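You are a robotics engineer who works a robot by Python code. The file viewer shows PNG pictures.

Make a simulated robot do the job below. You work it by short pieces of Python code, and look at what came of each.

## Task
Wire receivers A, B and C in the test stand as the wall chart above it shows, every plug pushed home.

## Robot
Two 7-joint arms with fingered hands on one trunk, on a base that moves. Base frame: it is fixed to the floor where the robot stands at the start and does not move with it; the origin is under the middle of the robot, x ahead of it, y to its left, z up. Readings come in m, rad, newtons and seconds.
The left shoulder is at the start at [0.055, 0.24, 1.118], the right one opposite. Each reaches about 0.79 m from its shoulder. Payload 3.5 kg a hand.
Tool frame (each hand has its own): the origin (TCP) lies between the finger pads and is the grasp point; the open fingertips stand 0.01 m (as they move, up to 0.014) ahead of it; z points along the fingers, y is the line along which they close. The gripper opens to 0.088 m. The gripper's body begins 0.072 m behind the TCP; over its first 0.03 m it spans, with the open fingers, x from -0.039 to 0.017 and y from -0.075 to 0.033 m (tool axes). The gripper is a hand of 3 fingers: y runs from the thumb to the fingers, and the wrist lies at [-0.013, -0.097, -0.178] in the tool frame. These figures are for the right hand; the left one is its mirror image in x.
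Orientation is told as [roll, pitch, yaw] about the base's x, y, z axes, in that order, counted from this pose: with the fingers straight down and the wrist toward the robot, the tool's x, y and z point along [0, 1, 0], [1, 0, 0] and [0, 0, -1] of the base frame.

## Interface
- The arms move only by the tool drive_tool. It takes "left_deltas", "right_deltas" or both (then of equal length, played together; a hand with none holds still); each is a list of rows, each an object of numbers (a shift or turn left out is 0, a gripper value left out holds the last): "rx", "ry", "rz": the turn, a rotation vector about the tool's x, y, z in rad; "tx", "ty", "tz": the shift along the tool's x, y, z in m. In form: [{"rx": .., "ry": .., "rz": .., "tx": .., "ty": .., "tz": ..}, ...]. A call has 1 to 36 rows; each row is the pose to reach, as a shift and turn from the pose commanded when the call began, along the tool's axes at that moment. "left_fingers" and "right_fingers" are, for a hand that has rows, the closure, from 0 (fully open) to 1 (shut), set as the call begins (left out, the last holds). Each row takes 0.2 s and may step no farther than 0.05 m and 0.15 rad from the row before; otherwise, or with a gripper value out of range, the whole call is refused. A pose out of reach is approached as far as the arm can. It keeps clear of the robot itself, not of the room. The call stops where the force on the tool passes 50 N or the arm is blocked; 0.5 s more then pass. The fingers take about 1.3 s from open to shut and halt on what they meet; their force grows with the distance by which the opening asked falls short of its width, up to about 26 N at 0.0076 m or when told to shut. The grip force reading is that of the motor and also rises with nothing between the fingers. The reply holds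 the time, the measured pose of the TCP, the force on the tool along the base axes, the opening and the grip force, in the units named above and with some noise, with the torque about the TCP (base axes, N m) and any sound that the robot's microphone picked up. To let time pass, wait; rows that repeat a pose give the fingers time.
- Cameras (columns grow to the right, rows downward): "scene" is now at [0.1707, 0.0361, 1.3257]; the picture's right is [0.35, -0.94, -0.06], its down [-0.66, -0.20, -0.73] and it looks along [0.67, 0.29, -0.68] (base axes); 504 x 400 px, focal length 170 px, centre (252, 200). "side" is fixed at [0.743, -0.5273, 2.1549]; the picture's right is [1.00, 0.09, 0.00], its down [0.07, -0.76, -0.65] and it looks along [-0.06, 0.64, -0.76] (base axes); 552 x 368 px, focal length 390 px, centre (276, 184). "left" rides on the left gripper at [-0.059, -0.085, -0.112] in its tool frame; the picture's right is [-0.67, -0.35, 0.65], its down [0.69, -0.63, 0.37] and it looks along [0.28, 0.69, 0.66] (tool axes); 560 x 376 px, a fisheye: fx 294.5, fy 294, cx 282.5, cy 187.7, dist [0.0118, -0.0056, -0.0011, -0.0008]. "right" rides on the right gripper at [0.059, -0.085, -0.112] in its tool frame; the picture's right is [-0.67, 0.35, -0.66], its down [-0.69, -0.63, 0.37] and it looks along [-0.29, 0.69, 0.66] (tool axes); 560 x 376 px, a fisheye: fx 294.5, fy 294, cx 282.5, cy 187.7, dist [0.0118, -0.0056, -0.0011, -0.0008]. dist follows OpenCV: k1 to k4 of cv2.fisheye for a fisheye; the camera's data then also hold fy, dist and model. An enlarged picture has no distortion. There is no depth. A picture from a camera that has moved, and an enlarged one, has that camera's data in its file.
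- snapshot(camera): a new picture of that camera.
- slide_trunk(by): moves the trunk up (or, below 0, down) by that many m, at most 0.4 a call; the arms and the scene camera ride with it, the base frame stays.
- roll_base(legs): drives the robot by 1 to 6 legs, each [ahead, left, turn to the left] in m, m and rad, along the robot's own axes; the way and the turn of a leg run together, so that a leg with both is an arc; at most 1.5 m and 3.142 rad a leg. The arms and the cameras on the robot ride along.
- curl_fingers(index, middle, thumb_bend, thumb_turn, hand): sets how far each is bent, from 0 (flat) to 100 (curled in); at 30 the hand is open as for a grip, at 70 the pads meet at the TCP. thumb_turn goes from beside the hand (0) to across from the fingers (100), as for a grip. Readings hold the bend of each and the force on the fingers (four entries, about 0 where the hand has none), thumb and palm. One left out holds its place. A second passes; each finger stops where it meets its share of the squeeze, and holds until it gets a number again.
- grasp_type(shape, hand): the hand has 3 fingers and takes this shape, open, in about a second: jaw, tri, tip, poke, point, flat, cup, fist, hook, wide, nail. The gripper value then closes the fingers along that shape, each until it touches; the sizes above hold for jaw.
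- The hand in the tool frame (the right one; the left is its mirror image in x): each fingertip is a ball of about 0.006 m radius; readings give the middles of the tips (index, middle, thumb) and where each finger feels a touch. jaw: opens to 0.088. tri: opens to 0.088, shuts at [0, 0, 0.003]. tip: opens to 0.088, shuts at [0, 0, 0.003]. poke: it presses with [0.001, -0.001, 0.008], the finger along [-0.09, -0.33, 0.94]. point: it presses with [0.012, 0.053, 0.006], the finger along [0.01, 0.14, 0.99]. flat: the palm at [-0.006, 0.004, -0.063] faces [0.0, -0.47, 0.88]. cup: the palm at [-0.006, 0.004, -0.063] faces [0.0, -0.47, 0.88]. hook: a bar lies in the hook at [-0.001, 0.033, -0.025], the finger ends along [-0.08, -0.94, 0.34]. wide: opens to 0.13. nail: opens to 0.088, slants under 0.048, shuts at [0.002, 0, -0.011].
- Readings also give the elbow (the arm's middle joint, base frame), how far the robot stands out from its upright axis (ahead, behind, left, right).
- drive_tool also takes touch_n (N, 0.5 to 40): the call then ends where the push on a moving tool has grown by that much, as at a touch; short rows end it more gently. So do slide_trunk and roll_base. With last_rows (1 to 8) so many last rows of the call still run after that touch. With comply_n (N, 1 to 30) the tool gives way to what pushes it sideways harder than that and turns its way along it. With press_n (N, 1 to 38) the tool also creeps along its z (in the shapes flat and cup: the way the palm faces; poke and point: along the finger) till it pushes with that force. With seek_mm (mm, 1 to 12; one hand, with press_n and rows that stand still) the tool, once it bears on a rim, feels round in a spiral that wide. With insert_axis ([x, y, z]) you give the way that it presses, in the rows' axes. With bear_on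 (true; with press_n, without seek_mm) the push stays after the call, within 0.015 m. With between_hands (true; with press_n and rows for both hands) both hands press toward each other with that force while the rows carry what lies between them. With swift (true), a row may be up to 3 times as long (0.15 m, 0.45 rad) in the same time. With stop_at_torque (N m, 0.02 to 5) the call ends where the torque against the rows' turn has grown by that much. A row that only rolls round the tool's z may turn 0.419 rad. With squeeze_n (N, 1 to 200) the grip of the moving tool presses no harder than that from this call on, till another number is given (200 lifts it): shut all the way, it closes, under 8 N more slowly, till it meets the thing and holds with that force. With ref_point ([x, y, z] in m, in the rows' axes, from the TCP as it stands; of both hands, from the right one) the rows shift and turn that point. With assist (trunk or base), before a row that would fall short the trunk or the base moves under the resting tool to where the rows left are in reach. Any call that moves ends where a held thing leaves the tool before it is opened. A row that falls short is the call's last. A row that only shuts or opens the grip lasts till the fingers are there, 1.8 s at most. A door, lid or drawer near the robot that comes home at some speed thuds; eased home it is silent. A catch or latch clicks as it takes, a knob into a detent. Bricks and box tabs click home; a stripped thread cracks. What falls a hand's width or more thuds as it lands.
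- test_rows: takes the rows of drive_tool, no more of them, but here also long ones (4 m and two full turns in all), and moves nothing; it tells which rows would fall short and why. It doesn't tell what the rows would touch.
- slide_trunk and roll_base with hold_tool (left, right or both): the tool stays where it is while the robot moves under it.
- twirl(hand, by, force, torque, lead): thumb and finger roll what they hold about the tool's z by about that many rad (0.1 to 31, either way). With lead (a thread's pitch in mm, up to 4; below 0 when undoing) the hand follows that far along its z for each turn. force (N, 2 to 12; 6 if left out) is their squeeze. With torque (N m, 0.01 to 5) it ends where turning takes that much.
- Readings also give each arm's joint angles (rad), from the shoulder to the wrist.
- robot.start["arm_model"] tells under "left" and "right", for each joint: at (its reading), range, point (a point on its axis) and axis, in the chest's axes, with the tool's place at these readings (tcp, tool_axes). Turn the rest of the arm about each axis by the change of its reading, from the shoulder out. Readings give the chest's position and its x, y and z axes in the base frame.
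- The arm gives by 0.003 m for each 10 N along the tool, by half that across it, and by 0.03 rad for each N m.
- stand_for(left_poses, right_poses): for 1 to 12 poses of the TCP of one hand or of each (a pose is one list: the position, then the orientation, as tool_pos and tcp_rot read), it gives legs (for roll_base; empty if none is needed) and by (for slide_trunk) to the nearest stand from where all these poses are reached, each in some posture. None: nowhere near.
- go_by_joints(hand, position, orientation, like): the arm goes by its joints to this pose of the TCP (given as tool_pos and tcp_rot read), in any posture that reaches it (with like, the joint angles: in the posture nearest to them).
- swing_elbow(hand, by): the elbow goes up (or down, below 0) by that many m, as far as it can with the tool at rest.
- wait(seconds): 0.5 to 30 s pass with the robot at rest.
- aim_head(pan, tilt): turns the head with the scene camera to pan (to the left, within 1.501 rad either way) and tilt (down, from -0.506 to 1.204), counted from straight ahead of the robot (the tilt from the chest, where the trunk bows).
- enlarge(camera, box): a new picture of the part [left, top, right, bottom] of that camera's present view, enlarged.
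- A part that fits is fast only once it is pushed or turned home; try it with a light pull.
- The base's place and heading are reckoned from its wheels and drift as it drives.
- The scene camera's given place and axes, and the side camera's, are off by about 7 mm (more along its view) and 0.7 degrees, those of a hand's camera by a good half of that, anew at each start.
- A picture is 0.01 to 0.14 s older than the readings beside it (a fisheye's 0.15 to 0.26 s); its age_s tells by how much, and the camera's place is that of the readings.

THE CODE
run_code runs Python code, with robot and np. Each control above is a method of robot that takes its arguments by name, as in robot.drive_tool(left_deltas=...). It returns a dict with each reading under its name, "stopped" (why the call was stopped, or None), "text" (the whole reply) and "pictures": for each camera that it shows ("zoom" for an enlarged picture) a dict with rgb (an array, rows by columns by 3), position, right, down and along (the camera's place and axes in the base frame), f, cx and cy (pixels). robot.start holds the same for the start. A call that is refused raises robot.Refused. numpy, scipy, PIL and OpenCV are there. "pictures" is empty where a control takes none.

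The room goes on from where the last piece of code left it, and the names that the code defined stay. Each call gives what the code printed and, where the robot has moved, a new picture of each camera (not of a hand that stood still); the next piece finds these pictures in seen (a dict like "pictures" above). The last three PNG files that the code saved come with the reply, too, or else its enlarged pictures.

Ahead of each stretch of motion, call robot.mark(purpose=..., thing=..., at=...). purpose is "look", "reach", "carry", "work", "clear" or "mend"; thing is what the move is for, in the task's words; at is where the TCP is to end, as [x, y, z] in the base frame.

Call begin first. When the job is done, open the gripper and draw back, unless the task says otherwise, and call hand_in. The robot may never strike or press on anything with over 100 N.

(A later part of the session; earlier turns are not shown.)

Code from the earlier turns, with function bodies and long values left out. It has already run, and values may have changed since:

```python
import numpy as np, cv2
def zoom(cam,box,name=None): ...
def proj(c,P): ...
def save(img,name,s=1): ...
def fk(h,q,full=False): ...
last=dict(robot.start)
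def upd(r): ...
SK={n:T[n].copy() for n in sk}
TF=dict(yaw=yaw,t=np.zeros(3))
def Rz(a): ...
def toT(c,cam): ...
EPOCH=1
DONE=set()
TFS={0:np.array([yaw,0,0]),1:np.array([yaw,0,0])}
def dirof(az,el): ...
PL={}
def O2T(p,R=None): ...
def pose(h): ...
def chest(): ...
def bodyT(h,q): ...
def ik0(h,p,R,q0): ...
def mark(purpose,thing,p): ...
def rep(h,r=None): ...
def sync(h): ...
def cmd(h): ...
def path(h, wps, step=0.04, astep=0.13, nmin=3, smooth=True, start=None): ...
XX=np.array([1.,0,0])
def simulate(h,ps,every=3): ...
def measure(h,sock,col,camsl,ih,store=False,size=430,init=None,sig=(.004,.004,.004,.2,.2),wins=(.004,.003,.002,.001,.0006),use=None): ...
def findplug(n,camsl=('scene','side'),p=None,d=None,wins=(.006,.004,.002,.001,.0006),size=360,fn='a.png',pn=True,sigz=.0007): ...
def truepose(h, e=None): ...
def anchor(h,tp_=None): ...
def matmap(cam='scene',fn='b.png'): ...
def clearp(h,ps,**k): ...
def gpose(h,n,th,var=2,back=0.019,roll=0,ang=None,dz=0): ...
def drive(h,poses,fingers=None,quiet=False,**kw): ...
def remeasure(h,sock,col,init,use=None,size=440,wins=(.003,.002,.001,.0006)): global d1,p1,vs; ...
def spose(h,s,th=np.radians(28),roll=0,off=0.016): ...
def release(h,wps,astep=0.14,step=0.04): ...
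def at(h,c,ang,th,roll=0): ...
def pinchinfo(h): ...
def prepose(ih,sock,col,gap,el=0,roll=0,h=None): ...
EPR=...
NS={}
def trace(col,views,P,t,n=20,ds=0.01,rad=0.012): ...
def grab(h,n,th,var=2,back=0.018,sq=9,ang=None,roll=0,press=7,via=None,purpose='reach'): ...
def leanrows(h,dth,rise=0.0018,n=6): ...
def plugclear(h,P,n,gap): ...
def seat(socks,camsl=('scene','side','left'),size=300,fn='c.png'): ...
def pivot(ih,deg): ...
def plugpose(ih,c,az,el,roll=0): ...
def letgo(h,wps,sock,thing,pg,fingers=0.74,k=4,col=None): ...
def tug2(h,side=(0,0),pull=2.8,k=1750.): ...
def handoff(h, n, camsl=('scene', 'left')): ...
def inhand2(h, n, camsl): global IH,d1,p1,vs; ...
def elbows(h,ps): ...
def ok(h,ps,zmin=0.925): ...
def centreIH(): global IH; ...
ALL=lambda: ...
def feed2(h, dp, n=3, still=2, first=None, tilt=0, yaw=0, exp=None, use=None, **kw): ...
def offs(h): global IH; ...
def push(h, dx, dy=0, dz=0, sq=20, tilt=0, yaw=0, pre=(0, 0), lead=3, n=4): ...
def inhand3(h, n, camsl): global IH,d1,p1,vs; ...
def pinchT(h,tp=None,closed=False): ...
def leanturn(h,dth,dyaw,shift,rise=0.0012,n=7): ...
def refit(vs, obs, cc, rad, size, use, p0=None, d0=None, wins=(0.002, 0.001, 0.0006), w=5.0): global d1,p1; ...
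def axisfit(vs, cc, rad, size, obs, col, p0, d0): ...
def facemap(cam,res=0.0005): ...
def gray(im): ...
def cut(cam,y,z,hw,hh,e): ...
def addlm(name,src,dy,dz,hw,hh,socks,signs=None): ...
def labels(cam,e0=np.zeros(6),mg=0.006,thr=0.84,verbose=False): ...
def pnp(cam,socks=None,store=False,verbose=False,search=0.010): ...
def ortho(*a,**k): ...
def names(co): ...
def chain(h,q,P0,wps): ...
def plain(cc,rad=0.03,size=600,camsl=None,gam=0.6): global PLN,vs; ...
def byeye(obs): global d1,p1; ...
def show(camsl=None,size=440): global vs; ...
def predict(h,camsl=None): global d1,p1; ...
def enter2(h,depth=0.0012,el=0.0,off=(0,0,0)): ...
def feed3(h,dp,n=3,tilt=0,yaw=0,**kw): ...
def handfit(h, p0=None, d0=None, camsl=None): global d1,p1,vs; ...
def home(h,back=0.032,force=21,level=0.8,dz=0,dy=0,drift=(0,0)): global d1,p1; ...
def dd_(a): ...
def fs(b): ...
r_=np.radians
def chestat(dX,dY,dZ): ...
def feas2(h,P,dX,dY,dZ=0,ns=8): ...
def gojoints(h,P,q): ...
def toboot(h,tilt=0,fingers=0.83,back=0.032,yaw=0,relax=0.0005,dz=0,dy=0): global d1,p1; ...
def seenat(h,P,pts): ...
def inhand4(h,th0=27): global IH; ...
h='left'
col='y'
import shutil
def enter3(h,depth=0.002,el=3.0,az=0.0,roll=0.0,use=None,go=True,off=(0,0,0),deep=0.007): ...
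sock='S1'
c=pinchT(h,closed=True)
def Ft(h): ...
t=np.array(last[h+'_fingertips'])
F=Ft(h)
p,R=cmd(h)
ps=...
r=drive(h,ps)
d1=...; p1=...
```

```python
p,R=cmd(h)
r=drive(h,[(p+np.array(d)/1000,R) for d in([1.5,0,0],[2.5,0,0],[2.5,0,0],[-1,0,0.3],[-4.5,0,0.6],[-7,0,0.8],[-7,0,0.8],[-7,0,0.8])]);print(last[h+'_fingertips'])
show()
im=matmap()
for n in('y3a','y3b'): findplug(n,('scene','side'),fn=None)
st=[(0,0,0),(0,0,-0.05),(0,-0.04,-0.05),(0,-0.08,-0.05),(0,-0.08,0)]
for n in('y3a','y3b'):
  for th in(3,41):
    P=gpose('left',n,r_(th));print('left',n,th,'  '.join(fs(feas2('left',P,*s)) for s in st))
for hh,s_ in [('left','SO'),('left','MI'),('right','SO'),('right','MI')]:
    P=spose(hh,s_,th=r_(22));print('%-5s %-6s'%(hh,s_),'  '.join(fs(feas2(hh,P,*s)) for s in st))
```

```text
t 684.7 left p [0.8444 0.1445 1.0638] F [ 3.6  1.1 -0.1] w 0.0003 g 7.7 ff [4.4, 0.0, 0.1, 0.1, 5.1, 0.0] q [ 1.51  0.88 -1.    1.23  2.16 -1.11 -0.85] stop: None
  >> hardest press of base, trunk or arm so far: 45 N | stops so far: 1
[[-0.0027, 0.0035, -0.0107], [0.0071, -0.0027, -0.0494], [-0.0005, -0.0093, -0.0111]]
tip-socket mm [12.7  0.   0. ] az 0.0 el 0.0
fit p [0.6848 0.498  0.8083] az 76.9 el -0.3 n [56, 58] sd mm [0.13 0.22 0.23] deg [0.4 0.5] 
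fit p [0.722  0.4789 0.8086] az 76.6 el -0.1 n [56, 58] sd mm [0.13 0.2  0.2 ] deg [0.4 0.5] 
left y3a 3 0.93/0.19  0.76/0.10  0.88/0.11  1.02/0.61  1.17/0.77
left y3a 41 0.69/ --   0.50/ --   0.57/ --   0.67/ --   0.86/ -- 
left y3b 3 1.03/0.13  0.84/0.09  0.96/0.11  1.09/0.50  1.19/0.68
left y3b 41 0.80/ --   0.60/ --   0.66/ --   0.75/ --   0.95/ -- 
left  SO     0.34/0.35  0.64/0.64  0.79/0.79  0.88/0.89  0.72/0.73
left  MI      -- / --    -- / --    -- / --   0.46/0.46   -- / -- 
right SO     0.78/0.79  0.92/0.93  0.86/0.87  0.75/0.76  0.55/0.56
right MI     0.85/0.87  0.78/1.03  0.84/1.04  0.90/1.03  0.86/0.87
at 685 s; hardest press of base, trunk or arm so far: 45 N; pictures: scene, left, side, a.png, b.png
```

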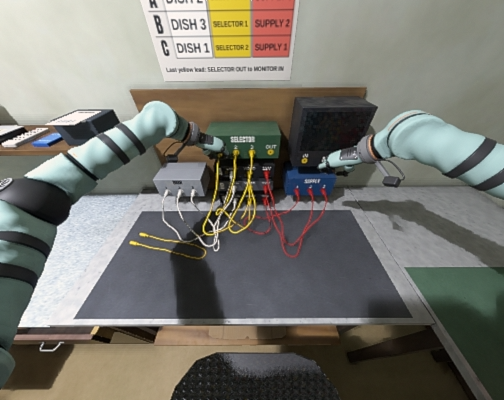

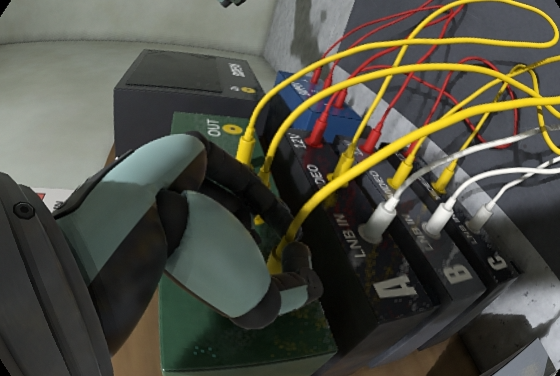

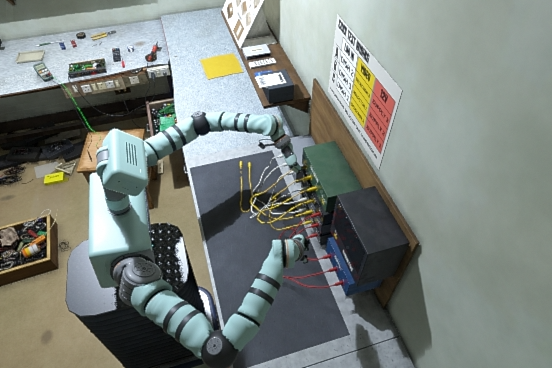

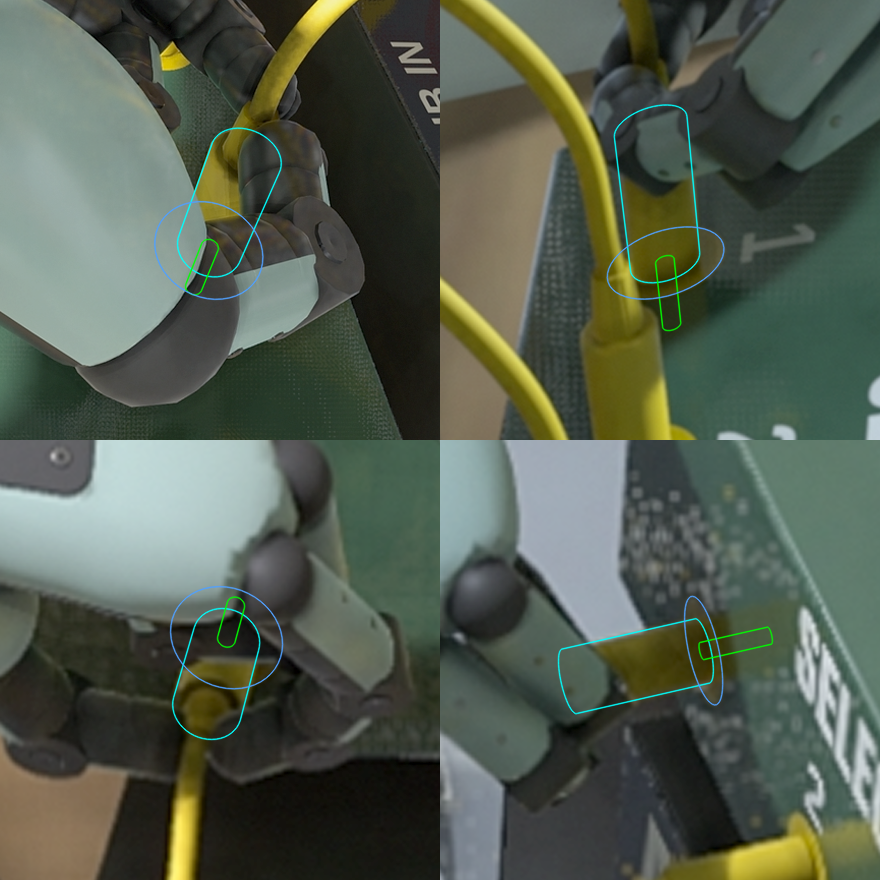

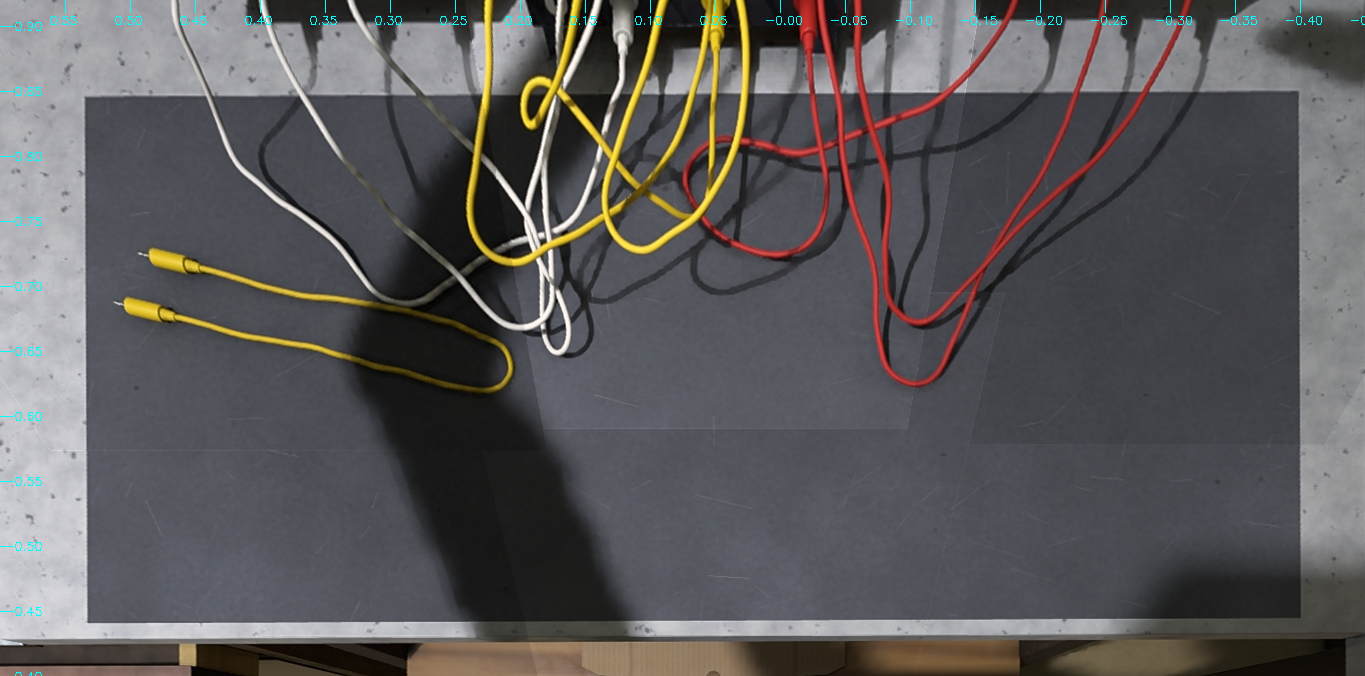

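```python
DONE.add('S1')
v=toT(zoom('scene',[230,260,504,400]),'scene');w=toT(zoom('side',[40,200,360,368]),'side')
def draw(c):
    im=np.array(c['rgb']).copy()
    for z,colr in((0.0,(255,0,0)),(0.8,(0,255,255))):
        for X in(0.0,0.2,0.4,0.6):
            for Y in(-0.2,-0.3,-0.4,-0.5,-0.6):
                u=proj(c,np.array([X,Y,z]));cv2.circle(im,(int(u[0]),int(u[1])),2,colr,-1)
                if Y in(-0.3,-0.5): cv2.putText(im,'%.1f,%.1f'%(X,Y),(int(u[0])+3,int(u[1])-3),0,0.33,colr,1)
    return cv2.resize(im,None,fx=1.8,fy=1.8,interpolation=cv2.INTER_CUBIC)
save(draw(v),'a.png');save(draw(w),'b.png');print(last['stands out'],O2T([*last['robot x, y, heading'][:2],0]))
st=[(0,-0.10,-0.05),(0,-0.12,-0.05),(0,-0.10,-0.08),(0,-0.08,-0.09)]
for hh,s_ in [('left','SO'),('left','MI')]:
    P=spose(hh,s_,th=r_(22),off=0.022);print('%-5s %-6s'%(hh,s_),'  '.join(fs(feas2(hh,P,*s)) for s in st))
```

```text
[0.673, 0.26, 0.444, 0.549] [0.1763 0.0322 0.    ]
left  SO     0.93/0.97  0.92/0.99  0.91/1.02  0.92/1.00
left  MI     0.68/0.68  0.76/0.77  0.75/0.78  0.69/0.71
at 685 s; hardest press of base, trunk or arm so far: 45 N; pictures: a.png, b.png
```

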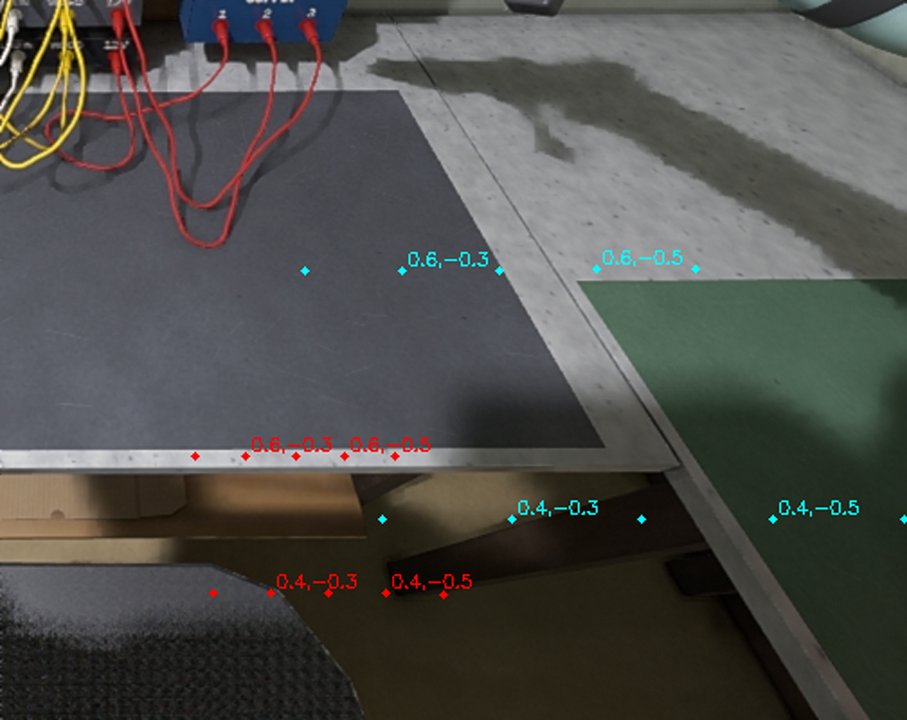

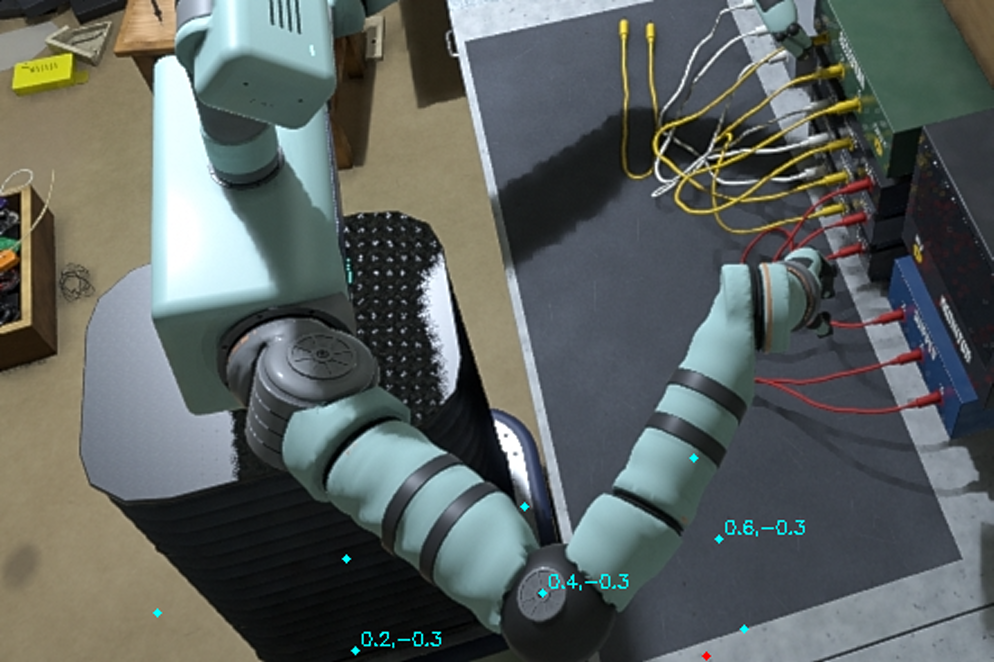

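```python
n_='y3a';h='left'
pg,Rg=gpose(h,n_,r_(3),back=0.018);pre_h=(pg+[0,0.10,0.05+0.06],Rg)
wps=[at(h,[0.765,0.21,1.10],r_(12),r_(26)),at(h,[0.70,0.40,1.02],r_(45),r_(12)),pre_h]
ps=release(h,wps);clearp(h,ps[2:],gap=0.018,skip=('S1',));simulate(h,ps);assert ok(h,ps)
r=letgo(h,wps,'S1','last yellow lead plug',pg,fingers=0.82)
sock='SO'
r=upd(robot.slide_trunk(by=-0.05));print(r['stopped'],chest()[0])
x,y,hd=last['robot x, y, heading'];v=Rz(TF['yaw']-hd)@[0,-0.10,0]
r=upd(robot.roll_base(legs=[[float(v[0]),float(v[1]),0.0]]));print('base',r['stopped'],last['time'],last['robot x, y, heading'])
EPOCH+=1;TFS[EPOCH]=TFS[EPOCH-1].copy();EPR.pop('left',None);EPR.pop('right',None);sync('left');sync('right');rep('left');rep('right');print(chest()[0])
print(pnp('scene',verbose=True),NS)
plain(SK['S2']-XX*0.015,rad=0.085,camsl=('scene','side'),size=600)
```

```text
clearance 18.0 mm idxDIP-S2 row 0/16
    [0.844 0.141 1.066] [ 1.51  0.87 -1.    1.22  2.17 -1.11 -0.86] 0.0 [0.53 0.4  1.16]
    [0.816 0.157 1.095] [ 1.55  1.   -1.02  1.38  2.15 -1.13 -0.69] 0.0 [0.51 0.43 1.19]
    [0.758 0.247 1.075] [ 1.51  1.32 -1.1   1.72  2.04 -1.08 -0.35] 0.0 [0.44 0.5  1.21]
    [0.723 0.345 1.034] [ 1.36  1.57 -1.13  1.81  2.04 -0.97 -0.24] 0.0 [0.38 0.54 1.21]
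    [0.698 0.442 0.987] [ 1.21  1.72 -1.19  1.76  2.08 -0.81 -0.24] 0.0 [0.33 0.55 1.22]
    [0.687 0.539 0.931] [ 1.05  1.74 -1.26  1.56  2.2  -0.66 -0.33] 0.0 [0.32 0.56 1.2 ]
    [0.682 0.582 0.906] [ 0.99  1.71 -1.28  1.42  2.3  -0.62 -0.38] 0.0 [0.33 0.56 1.19]
min margin 0.56
elbow lowest [0.526 0.401 1.163] row 0 end [0.33 0.56 1.19] ikerr 0.000
clearance 17.4 mm idxDIP-S2 row 0/16
elbow lowest [0.526 0.401 1.163] row 0 end [0.33 0.56 1.19] ikerr 0.000
t 686.8 left p [0.8157 0.1586 1.095 ] F [ 0.2 -0.7 -0.5] w 0.0163 g 0.1 ff [0.0, 0.0, 0.1, 0.0, 0.0, 0.0] q [ 1.55  1.   -1.01  1.39  2.14 -1.13 -0.68] stop: None
  >> hardest press of base, trunk or arm so far: 45 N | stops so far: 1
elbow lowest [0.499 0.439 1.189] row 0 end [0.33 0.56 1.19] ikerr 0.000
t 690.9 left p [0.6802 0.5853 0.9034] F [-0.5  1.   0.3] w 0.0163 g 0.0 ff [0.0, 0.0, 0.1, 0.0, 0.0, 0.0] q [ 0.93  1.7  -1.22  1.42  2.28 -0.62 -0.37] stop: None
  >> hardest press of base, trunk or arm so far: 45 N | stops so far: 1
None [0.2145 0.0318 1.0936]
base None 693.8 [0.1887, 0.0203, 0.41]
t 693.8 left p [0.6802 0.4877 0.8537] F [-0.4 -0.4 -1. ] w 0.0163 g 0.1 ff [0.1, 0.0, 0.0, 0.0, 0.0, 0.0] q [ 0.47  1.74 -0.61  1.49  2.18 -0.69 -0.26] stop: None
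t 693.8 right p [ 0.7542 -0.2979  1.014 ] F [ 1.1  0.3 -0.3] w 0.018 g 0.1 ff [0.0, 0.0, 0.0, 0.1, 0.1, 0.0] q [ 1.26  1.36 -0.72  1.9   1.84 -1.2  -0.21] stop: None
[ 0.2137 -0.0644  1.0939]
scene pnp 22 [-0.6  0.6 -0.4  0.4  2.8  4. ] res mm 0.05
[-0.0006  0.0006 -0.0004  0.0004  0.0028  0.004 ] {'right': 20, 'left': 15, 'scene': 22, 'side': 10}
['scene', 'side']
at 694 s; hardest press of base, trunk or arm so far: 45 N; pictures: scene, right, left, side, a.png
```

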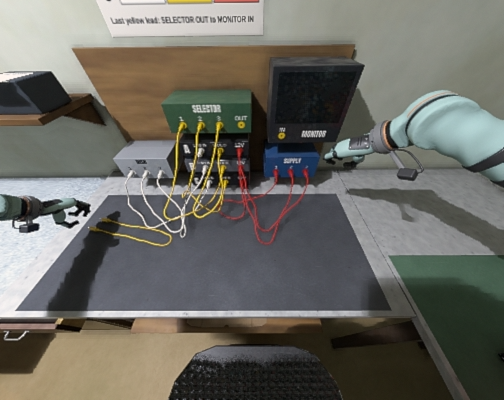

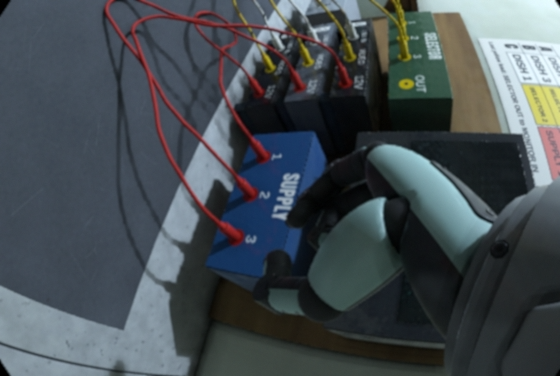

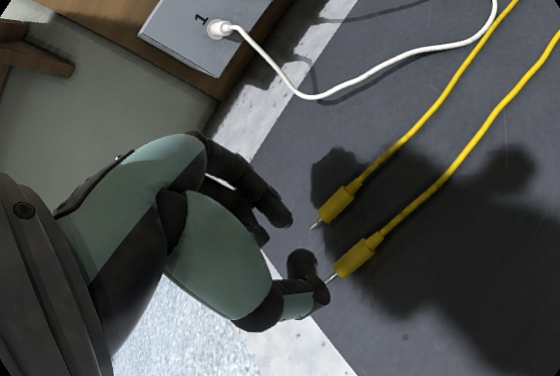

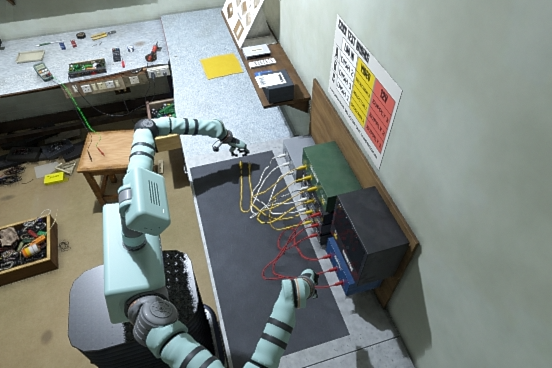

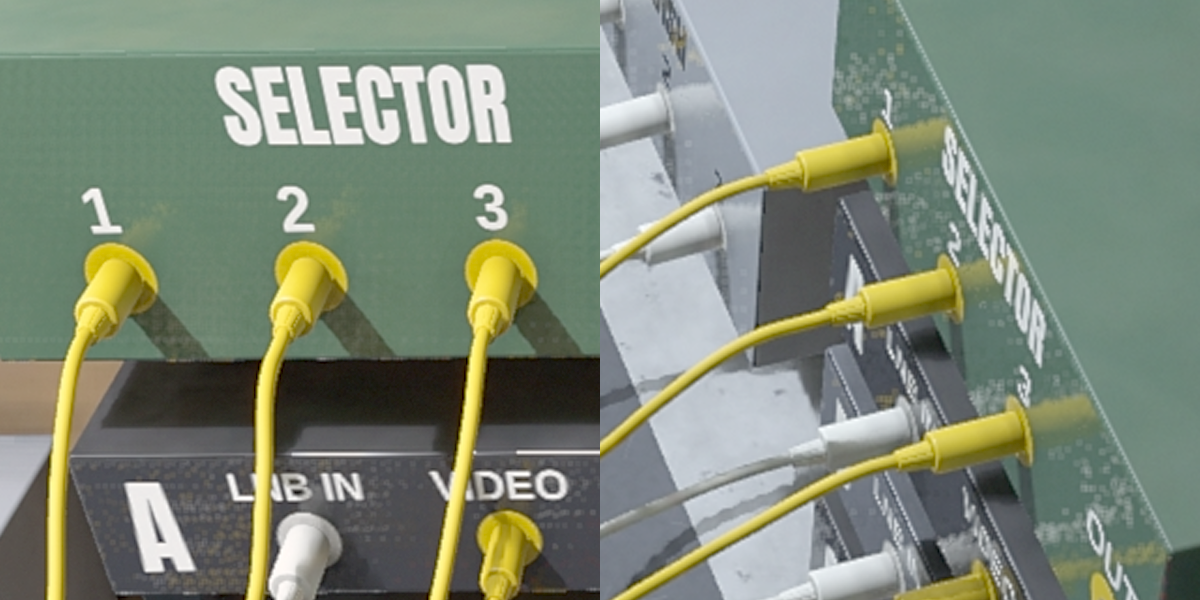

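```python
ref=PL[n_];hov=(pg+[0,0,0.03],Rg)
ps=path(h,[hov],step=0.015);ps+=[ps[-1]];assert ok(h,ps)
mark('reach','last yellow lead plug',pg)
r=drive(h,ps)
e,im=handoff(h,n_,('scene','side'));save(im,'a.png');print(last[h+'_fingertips'],PL[n_][0]-ref[0])
pt,Rt=truepose('right');pm,Rm=pose('right');print('right',np.round((pt-pm)*1000,1));print(pnp('scene'))
qq=np.array(last['left_joint angles']);qq,e_,m_=ik0(h,pg,Rg,qq)
for s in np.linspace(0,1,9):
    P=gpose(h,n_,r_(3+38*s),back=0.018);qq,e_,m_=ik0(h,*P,qq);print(np.round(qq,2),round(e_,4),np.round(bodyT(h,qq)[3],2))
```

```text
elbow lowest [0.321 0.469 1.104] row 4 end [0.32 0.47 1.1 ] ikerr 0.000
t 695.0 left p [0.6807 0.481  0.8272] F [ 1.   0.5 -1.1] w 0.0163 g 0.1 ff [0.1, 0.1, 0.0, 0.1, 0.1, 0.0] q [ 0.47  1.68 -0.63  1.48  2.11 -0.65 -0.26] stop: None
  >> hardest press of base, trunk or arm so far: 45 N | stops so far: 1
fit p [0.6849 0.4976 0.8078] az 77.3 el -0.5 n [57, 58] sd mm [0.12 0.25 0.21] deg [0.4 0.5] 
fit p [0.6828 0.4984 0.8073] az 77.7 el -0.5 n [37] sd mm [0.18 0.25 0.01] deg [0.8 0.6] 
true-reading mm [ 2.1 -0.8  0.5] deg -0.4 reading-cmd [-1.  -1.4  1.3]
[[-0.0015, 0.0142, -0.0101], [0.0066, -0.0028, -0.0387], [-0.0017, -0.0146, -0.0109]] [ 0.0001 -0.0003 -0.0006]
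right [-0.6  0.6  1. ]
[-0.0016  0.0007 -0.0004  0.0006  0.0032  0.0035]
[ 0.48  1.6  -0.66  1.43  2.04 -0.62 -0.27] 0.0 [0.33 0.47 1.08]
[ 0.51  1.63 -0.72  1.5   1.85 -0.55 -0.14] 0.0 [0.32 0.47 1.09]
[ 0.53  1.65 -0.78  1.56  1.61 -0.5   0.05] 0.0 [0.32 0.47 1.1 ]
[ 0.54  1.66 -0.8   1.61  1.35 -0.5   0.26] 0.0 [0.32 0.47 1.1 ]
[ 0.52  1.66 -0.78  1.66  1.12 -0.54  0.46] 0.0 [0.32 0.47 1.1 ]
[ 0.49  1.65 -0.74  1.7   0.93 -0.61  0.61] 0.0 [0.32 0.47 1.1 ]
[ 0.46  1.63 -0.71  1.74  0.79 -0.69  0.72] 0.0 [0.32 0.47 1.09]
[ 0.43  1.6  -0.69  1.77  0.67 -0.78  0.8 ] 0.0 [0.32 0.47 1.08]
[ 0.42  1.58 -0.67  1.8   0.57 -0.87  0.86] 0.0 [0.32 0.47 1.08]
at 695 s; hardest press of base, trunk or arm so far: 45 N; pictures: scene, left, side, a.png
```

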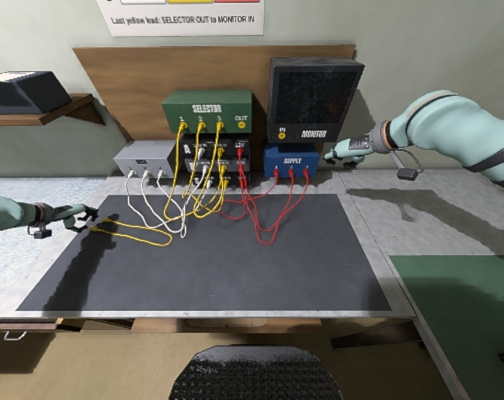

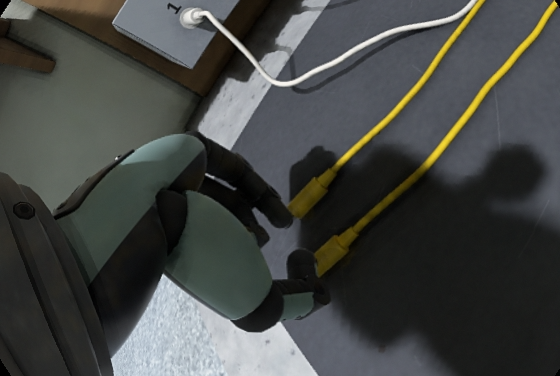

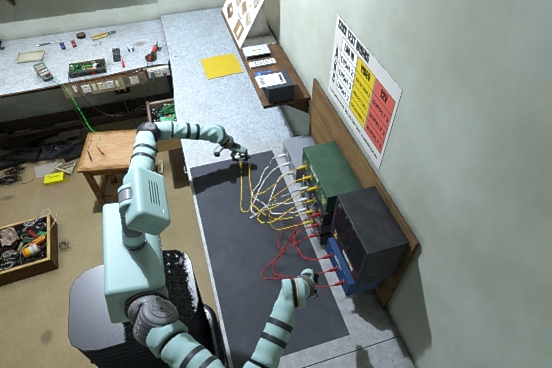

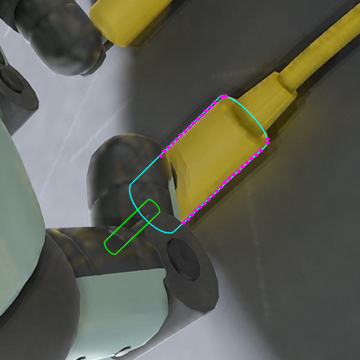

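```python
pt,Rt=pose(h);anchor(h,(pt+[0.0021,-0.0005,0],Rt))
print([plugclear(h,gpose(h,n_,r_(3),back=0.018,roll=r_(ro)),'y3b',0.016) for ro in(0,-3)])
sep=grab(h,n_,r_(3),back=0.018,sq=6,press=3)
inhand3(h,n_,('scene','side'));pinchinfo(h);shutil.copy('a.png','b.png');inhand4(h,3)
```

```text
[(np.float64(2.6), 'idxPIP', 10, 17), (np.float64(3.9), 'idxDIP', 9, 17)]
elbow lowest [0.325 0.469 1.084] row 4 end [0.33 0.47 1.08] ikerr 0.000
  >> hardest press of base, trunk or arm so far: 45 N | stops so far: 1
t 696.8 left p [0.6803 0.4842 0.7954] F [-0.1  0.3  1.9] w 0.0163 g 0.0 ff [1.3, 0.0, 0.1, 0.0, 0.4, 0.0] q [ 0.46  1.61 -0.65  1.44  2.05 -0.61 -0.27] stop: None
t 698.2 left p [0.6802 0.4844 0.7951] F [ 0.2 -0.4  1.9] w 0.0084 g 6.2 ff [6.7, 0.0, 0.1, 0.0, 4.6, 0.0] q [ 0.46  1.61 -0.65  1.44  2.05 -0.62 -0.27] stop: None
  >> hardest press of base, trunk or arm so far: 45 N | stops so far: 1
[[-0.0031  0.0092 -0.0109]
 [-0.003  -0.0113 -0.0126]] [[-0.0045, 0.0062, -0.0088], None, [-0.0021, -0.0057, -0.0115]]
tip separation 20.6
fit p [0.6849 0.4963 0.8077] az 75.5 el -3.7 n [49, 58] sd mm [0.14 0.26 0.27] deg [0.4 0.8] 
fit p [0.6841 0.4974 0.8068] az 74.0 el -2.8 n [38] sd mm [0.64 0.4  0.64] deg [1.1 1.3] 
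IH (array([ 0.0141,  0.0008, -0.011 ]), array([0.9932, 0.0575, 0.1012]))
pinch 17.2 mm behind shoulder; axis-pinch [ 0.1  0.9 -1. ] theta 5.8 yaw 3.3
fit p [0.6839 0.4982 0.8073] az 78.6 el 3.3 n [37] sd mm [0.59 0.43 0.64] deg [2.7 3.4] 
pinch 17.9 mm behind shoulder; axis-pinch [0.  2.  0.4] theta -0.3 yaw -1.3
at 698 s; hardest press of base, trunk or arm so far: 45 N; pictures: scene, left, side, b.png, a.png
```

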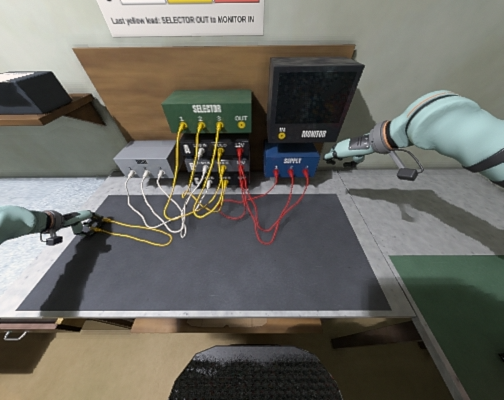

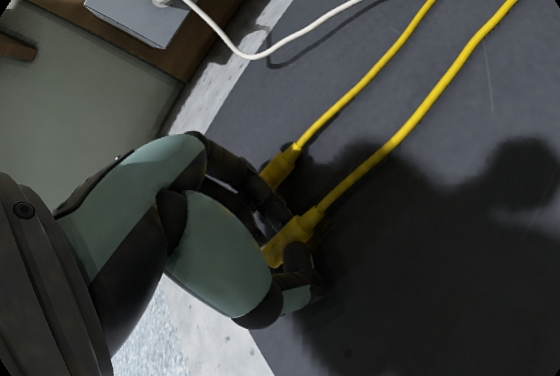

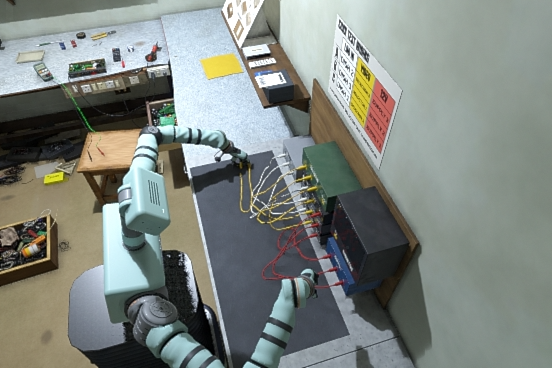

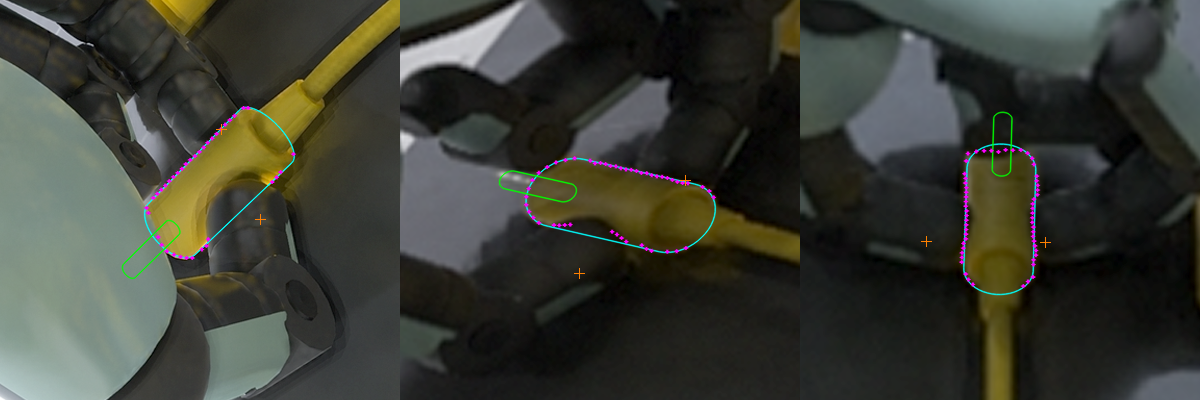

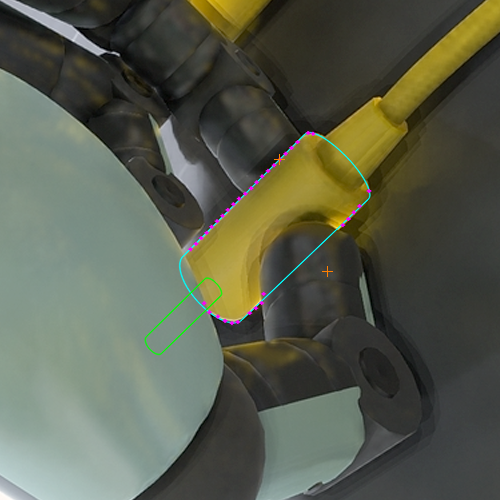

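```python
d=np.array([0.997,0.02,0.05]);IH=(np.array([0.0145,0.0,-0.0113]),d/np.linalg.norm(d))
ps=leanturn(h,38,0,(-0.012,0.002),rise=0.001,n=8);simulate(h,ps,every=2);clearp(h,ps,gap=0.012);print([plugclear(h,P,'y3b',0.012)[0] for P in ps])
assert ok(h,ps,zmin=0.935)
mark('carry','last yellow lead plug to SELECTOR OUT',spose(h,sock)[0])
r=drive(h,ps+[ps[-1]]);print(last[h+'_fingertips'],last.get(h+'_touch'))
inhand4(h,28)
IHe=pivot(IH,8)
pre=prepose(IHe,sock,col,0.012,el=3,roll=2)
p,R=cmd(h)
lift=[(p+[0,0,0.003],R),(p+[-0.001,-0.001,0.009],R),(p+[-0.003,-0.003,0.018],R)]
wps=[plugpose(IHe,[0.65,0.45,0.875],66,8,0),plugpose(IHe,[0.615,0.31,0.945],35,5,0),plugpose(IHe,[0.60,0.13,1.01],5,4,0),plugpose(IHe,[0.655,-0.005,1.07],-5,4,1),plugpose(IHe,[0.785,-0.0264,1.083],0,3,2),pre]
ps=path(h,wps,start=lift[-1],step=0.03,astep=0.11)
allp=lift+ps;print(len(allp));simulate(h,allp,every=3);clearp(h,ps,gap=0.012);print(ok(h,allp))
```

```text
[0.679 0.485 0.795] [ 0.48  1.62 -0.69  1.47  1.93 -0.57 -0.2 ] 0.0 [0.32 0.47 1.09]
    [0.676 0.486 0.796] [ 0.51  1.68 -0.79  1.61  1.4  -0.47  0.22] 0.0 [0.32 0.47 1.11]
    [0.673 0.488 0.798] [ 0.43  1.67 -0.72  1.74  0.84 -0.6   0.69] 0.0 [0.31 0.47 1.1 ]
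    [0.67  0.489 0.8  ] [ 0.36  1.64 -0.66  1.82  0.58 -0.79  0.89] 0.0 [0.31 0.47 1.09]
    [0.669 0.489 0.8  ] [ 0.35  1.62 -0.65  1.84  0.52 -0.85  0.93] 0.0 [0.31 0.47 1.09]
min margin 0.67
clearance 11.5 mm idxPIP-mat row 7/8
[np.float64(1.9), np.float64(2.4), np.float64(3.0), np.float64(3.7), np.float64(4.3), np.float64(4.9), np.float64(5.4), np.float64(5.8)]
elbow lowest [0.31  0.471 1.086] row 7 end [0.31 0.47 1.09] ikerr 0.000
t 700.2 left p [0.6689 0.4888 0.8001] F [0.5 1.  2.1] w 0.0074 g 6.0 ff [4.8, 0.0, 0.0, 0.0, 4.0, 0.0] q [ 0.3   1.62 -0.59  1.86  0.52 -0.86  0.92] stop: None
  >> hardest press of base, trunk or arm so far: 45 N | stops so far: 1
[[-0.0025, 0.0081, -0.0115], [0.0067, -0.002, -0.0485], [-0.002, -0.0107, -0.012]] [[-0.0025, 0.0052, -0.0075], None, [-0.0022, -0.0059, -0.0099]]
fit p [0.6709 0.4969 0.8128] az 79.2 el 12.0 n [43] sd mm [0.69 0.7  0.22] deg [1.6 1.2] 
pinch 18.4 mm behind shoulder; axis-pinch [ 0.8  2.2 -1.3] theta 29.2 yaw -1.8
31
    [0.669 0.489 0.803] [ 0.31  1.61 -0.6   1.85  0.54 -0.86  0.9 ] 0.0 [0.31 0.47 1.08]
    [0.663 0.479 0.825] [ 0.29  1.71 -0.58  1.91  0.6  -0.8   0.9 ] 0.0 [0.3  0.47 1.11]
    [0.642 0.429 0.868] [ 0.25  2.02 -0.59  2.02  0.82 -0.35  0.66] 0.0 [0.29 0.45 1.2 ]
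    [0.62  0.354 0.907] [ 0.22  2.25 -0.55  2.19  0.81 -0.07  0.53] 0.0 [0.29 0.42 1.26]
    [0.603 0.276 0.943] [ 0.16  2.47 -0.43  2.3   0.74  0.19  0.48] 0.0 [0.3  0.37 1.31]
    [0.595 0.194 0.973] [ 0.13  2.57 -0.2   2.35  0.56  0.3   0.65] 0.0055 [0.31 0.34 1.33]
    [0.595 0.114 1.005] [0.03 2.57 0.16 2.3  0.15 0.37 1.09] 0.0063 [0.33 0.33 1.33]
    [0.626 0.039 1.038] [-0.28  2.57  0.66  2.08 -0.39  0.47  1.66] 0.018 [0.37 0.33 1.32]
    [ 0.681 -0.009  1.061] [-0.77  2.57  1.26  1.76 -0.97  0.77  1.98] 0.0649 [0.43 0.33 1.26]
    [ 0.767 -0.024  1.07 ] [-1.03  2.57  1.55  1.39 -1.22  1.02  1.92] 0.2105 [0.45 0.34 1.23]
    [ 0.836 -0.025  1.064] [-1.09  2.57  1.57  1.13 -1.19  1.09  1.74] 0.3319 [0.45 0.34 1.22]
min margin 0.0
clearance 21.3 mm thIP-S3 row 27/28
elbow lowest [0.306 0.472 1.084] row 0 end [0.45 0.34 1.22] ikerr 0.332
True
at 700 s; hardest press of base, trunk or arm so far: 45 N; pictures: scene, left, side, a.png
```

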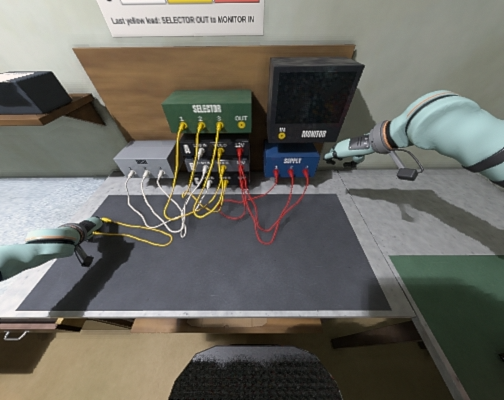

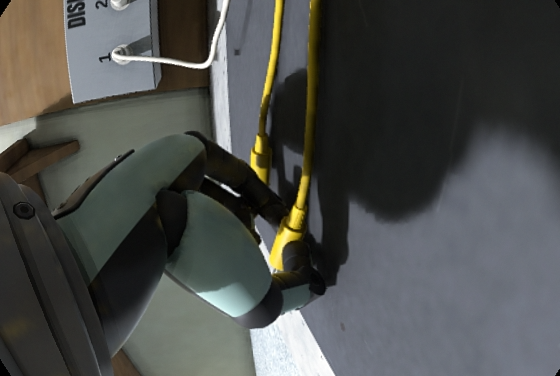

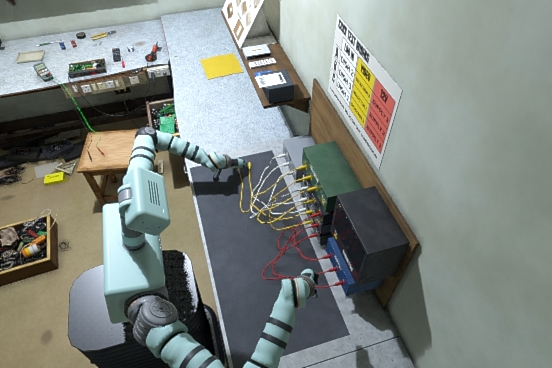

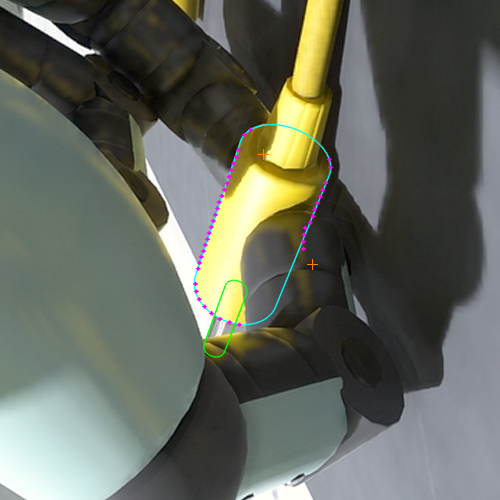

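```python
q0=np.array(last['left_joint angles'])
def lower(q,dz):
    P=cmd(h);z0=bodyT(h,q)[3][2];pc,Rc=chest()
    for i in range(200):
        pp,RR,Pj,A=fk(h,q,True);J=np.vstack([np.cross(A,pp-Pj).T,A.T]);n=np.linalg.svd(J)[2][-1]
        if bodyT(h,q+0.01*n)[3][2]>bodyT(h,q)[3][2]: n=-n
        q,_,_=ik0(h,*P,q+0.03*n)
        if bodyT(h,q)[3][2]<z0-dz: break
    return q
V={'A':wps,
   'B':[plugpose(IHe,[0.65,0.45,0.875],76,10,0),plugpose(IHe,[0.64,0.31,0.935],62,10,0),plugpose(IHe,[0.635,0.13,1.0],30,8,0),plugpose(IHe,[0.675,0.0,1.068],5,4,1),wps[-2],pre],
   'C':[plugpose(IHe,[0.655,0.45,0.875],70,8,0),plugpose(IHe,[0.635,0.31,0.945],45,5,0),plugpose(IHe,[0.63,0.13,1.01],15,4,0),plugpose(IHe,[0.67,0.0,1.07],0,4,1),wps[-2],pre]}
for dz in(0,0.07,0.11):
    qs=lower(q0,dz) if dz else q0
    for k,w_ in V.items():
        q=qs
        for P in lift: q,_,_=ik0(h,*P,q)
        out,mm=chain(h,q,lift[-1],w_);print(dz,k,'margin %.2f err %.3f'%(mm,max(o[1] for o in out)),'q5 max %.2f'%max(o[0][5] for o in out),'end',np.round(out[-1][0],2),'elbow z %.2f..%.2f'%(min(o[2][2] for o in out),max(o[2][2] for o in out)))
```

```text
0 A margin 0.00 err 0.332 q5 max 1.09 end [-1.09  2.57  1.57  1.13 -1.19  1.09  1.74] elbow z 1.12..1.33
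0 B margin 0.04 err 0.000 q5 max -0.74 end [ 1.66  0.6  -0.67  1.1   1.97 -1.64 -0.48] elbow z 1.08..1.18
0 C margin 0.00 err 0.332 q5 max 1.09 end [-1.09  2.57  1.57  1.13 -1.19  1.09  1.74] elbow z 1.12..1.33
0.07 A margin 0.00 err 0.332 q5 max -0.57 end [-1.09  2.57  1.57  1.13  2.54 -1.09 -0.81] elbow z 1.05..1.28
0.07 B margin 0.05 err 0.000 q5 max -0.96 end [ 1.64  0.58 -0.63  1.1   1.95 -1.67 -0.47] elbow z 1.05..1.13
0.07 C margin 0.00 err 0.332 q5 max -0.51 end [-1.09  2.57  1.57  1.13  2.54 -1.09 -0.81] elbow z 1.05..1.29
0.11 A margin 0.00 err 0.332 q5 max -0.52 end [-1.09  2.57  1.57  1.13  2.54 -1.09 -0.81] elbow z 1.00..1.29
0.11 B margin 0.05 err 0.000 q5 max -1.11 end [ 1.63  0.56 -0.59  1.1   1.92 -1.7  -0.46] elbow z 1.00..1.10
0.11 C margin 0.00 err 0.332 q5 max -0.39 end [-1.09  2.57  1.57  1.13  2.54 -1.09 -0.81] elbow z 1.00..1.29
at 700 s; hardest press of base, trunk or arm so far: 45 N; pictures: none, as the robot has not moved
```

```python
wps=[plugpose(IHe,[0.658,0.45,0.875],77,10,0),plugpose(IHe,[0.655,0.31,0.945],64,10,0),plugpose(IHe,[0.655,0.13,1.025],32,7,0),plugpose(IHe,[0.69,0.0,1.078],5,4,1),plugpose(IHe,[0.785,-0.0264,1.083],0,3,2),pre]
ps=path(h,wps,start=lift[-1],step=0.03,astep=0.11)
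allp=lift+ps;print(len(allp));qe=simulate(h,allp,every=3);clearp(h,ps,gap=0.012);assert ok(h,allp) and qe[1]<1.2
r=drive(h,lift,squeeze_n=9);t=np.array(last[h+'_fingertips']);sep=np.linalg.norm(t[0]-t[2]);print(sep,last.get(h+'_touch'))
if sep>0.0165 and min(last[h+'_finger forces'][0],last[h+'_finger forces'][4])>3:
    r=drive(h,ps+[ps[-1]],squeeze_n=10);print(last[h+'_fingertips'],last.get(h+'_touch'))
    p1,d1,vs=measure(h,sock,col,ALL(),IHe,use=(h,'scene','right'))
```

```text
29
    [0.669 0.489 0.803] [ 0.31  1.61 -0.6   1.85  0.54 -0.86  0.9 ] 0.0 [0.31 0.47 1.08]
    [0.664 0.476 0.827] [ 0.31  1.7  -0.58  1.92  0.63 -0.85  0.91] 0.0 [0.3  0.47 1.11]
    [0.654 0.41  0.877] [ 0.37  1.87 -0.54  2.1   0.92 -0.82  0.86] 0.0 [0.3  0.46 1.16]
    [0.651 0.333 0.916] [ 0.5   1.83 -0.46  2.28  1.1  -1.04  0.82] 0.0 [0.31 0.46 1.16]
    [0.649 0.255 0.953] [ 0.71  1.69 -0.43  2.37  1.33 -1.25  0.69] 0.0 [0.34 0.46 1.13]
    [0.647 0.176 0.989] [ 0.97  1.49 -0.48  2.39  1.55 -1.42  0.57] 0.0 [0.39 0.45 1.1 ]
    [0.653 0.098 1.023] [ 1.24  1.27 -0.57  2.3   1.74 -1.54  0.45] 0.0 [0.45 0.41 1.09]
    [0.673 0.021 1.056] [ 1.44  1.02 -0.64  2.06  1.91 -1.59  0.21] 0.0 [0.52 0.35 1.1 ]
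    [ 0.739 -0.016  1.069] [ 1.54  0.81 -0.67  1.67  1.98 -1.64 -0.09] 0.0 [0.55 0.29 1.1 ]
    [ 0.822 -0.025  1.065] [ 1.63  0.62 -0.66  1.19  1.97 -1.65 -0.42] 0.0 [0.57 0.23 1.1 ]
    [ 0.836 -0.025  1.064] [ 1.65  0.59 -0.66  1.1   1.96 -1.65 -0.47] 0.0 [0.57 0.22 1.11]
min margin 0.12
clearance 21.3 mm thIP-S3 row 25/26
elbow lowest [0.306 0.472 1.084] row 0 end [0.57 0.22 1.11] ikerr 0.000
t 701.4 left p [0.6659 0.4839 0.8175] F [ 0.   0.9 -0.2] w 0.006 g 5.3 ff [3.3, 0.0, 0.0, 0.0, 3.4, 0.1] q [ 0.28  1.68 -0.57  1.91  0.56 -0.87  0.95] stop: None
  >> hardest press of base, trunk or arm so far: 45 N | stops so far: 1
0.018720576914187232 [[-0.0022, 0.0052, -0.0096], None, [-0.0022, -0.0061, -0.0109]]
t 707.6 left p [ 0.8352 -0.0258  1.062 ] F [-0.   0.4 -0.8] w 0.0048 g 10.2 ff [7.7, 0.0, 0.1, 0.1, 7.7, 0.1] q [ 1.64  0.6  -0.66  1.14  1.96 -1.65 -0.45] stop: None
  >> hardest press of base, trunk or arm so far: 45 N | stops so far: 1
[[-0.0025, 0.0074, -0.0116], [0.0069, -0.0018, -0.0492], [-0.002, -0.008, -0.0114]] [[-0.0022, 0.0052, -0.0109], None, [-0.0015, -0.0057, -0.0112]]
fit p [ 0.8437 -0.0258  1.0747] az -2.5 el 8.2 n [40, 15, 54] sd mm [0.17 0.12 0.16] deg [0.4 0.5] 
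tip-socket mm [-15.4   0.    0.2] shoulder [-28.3   0.6  -1.7] in hand [ 0.013  -0.0008 -0.0081] [0.9611 0.0063 0.2762]
at 708 s; hardest press of base, trunk or arm so far: 45 N; pictures: scene, left, side, a.png
```

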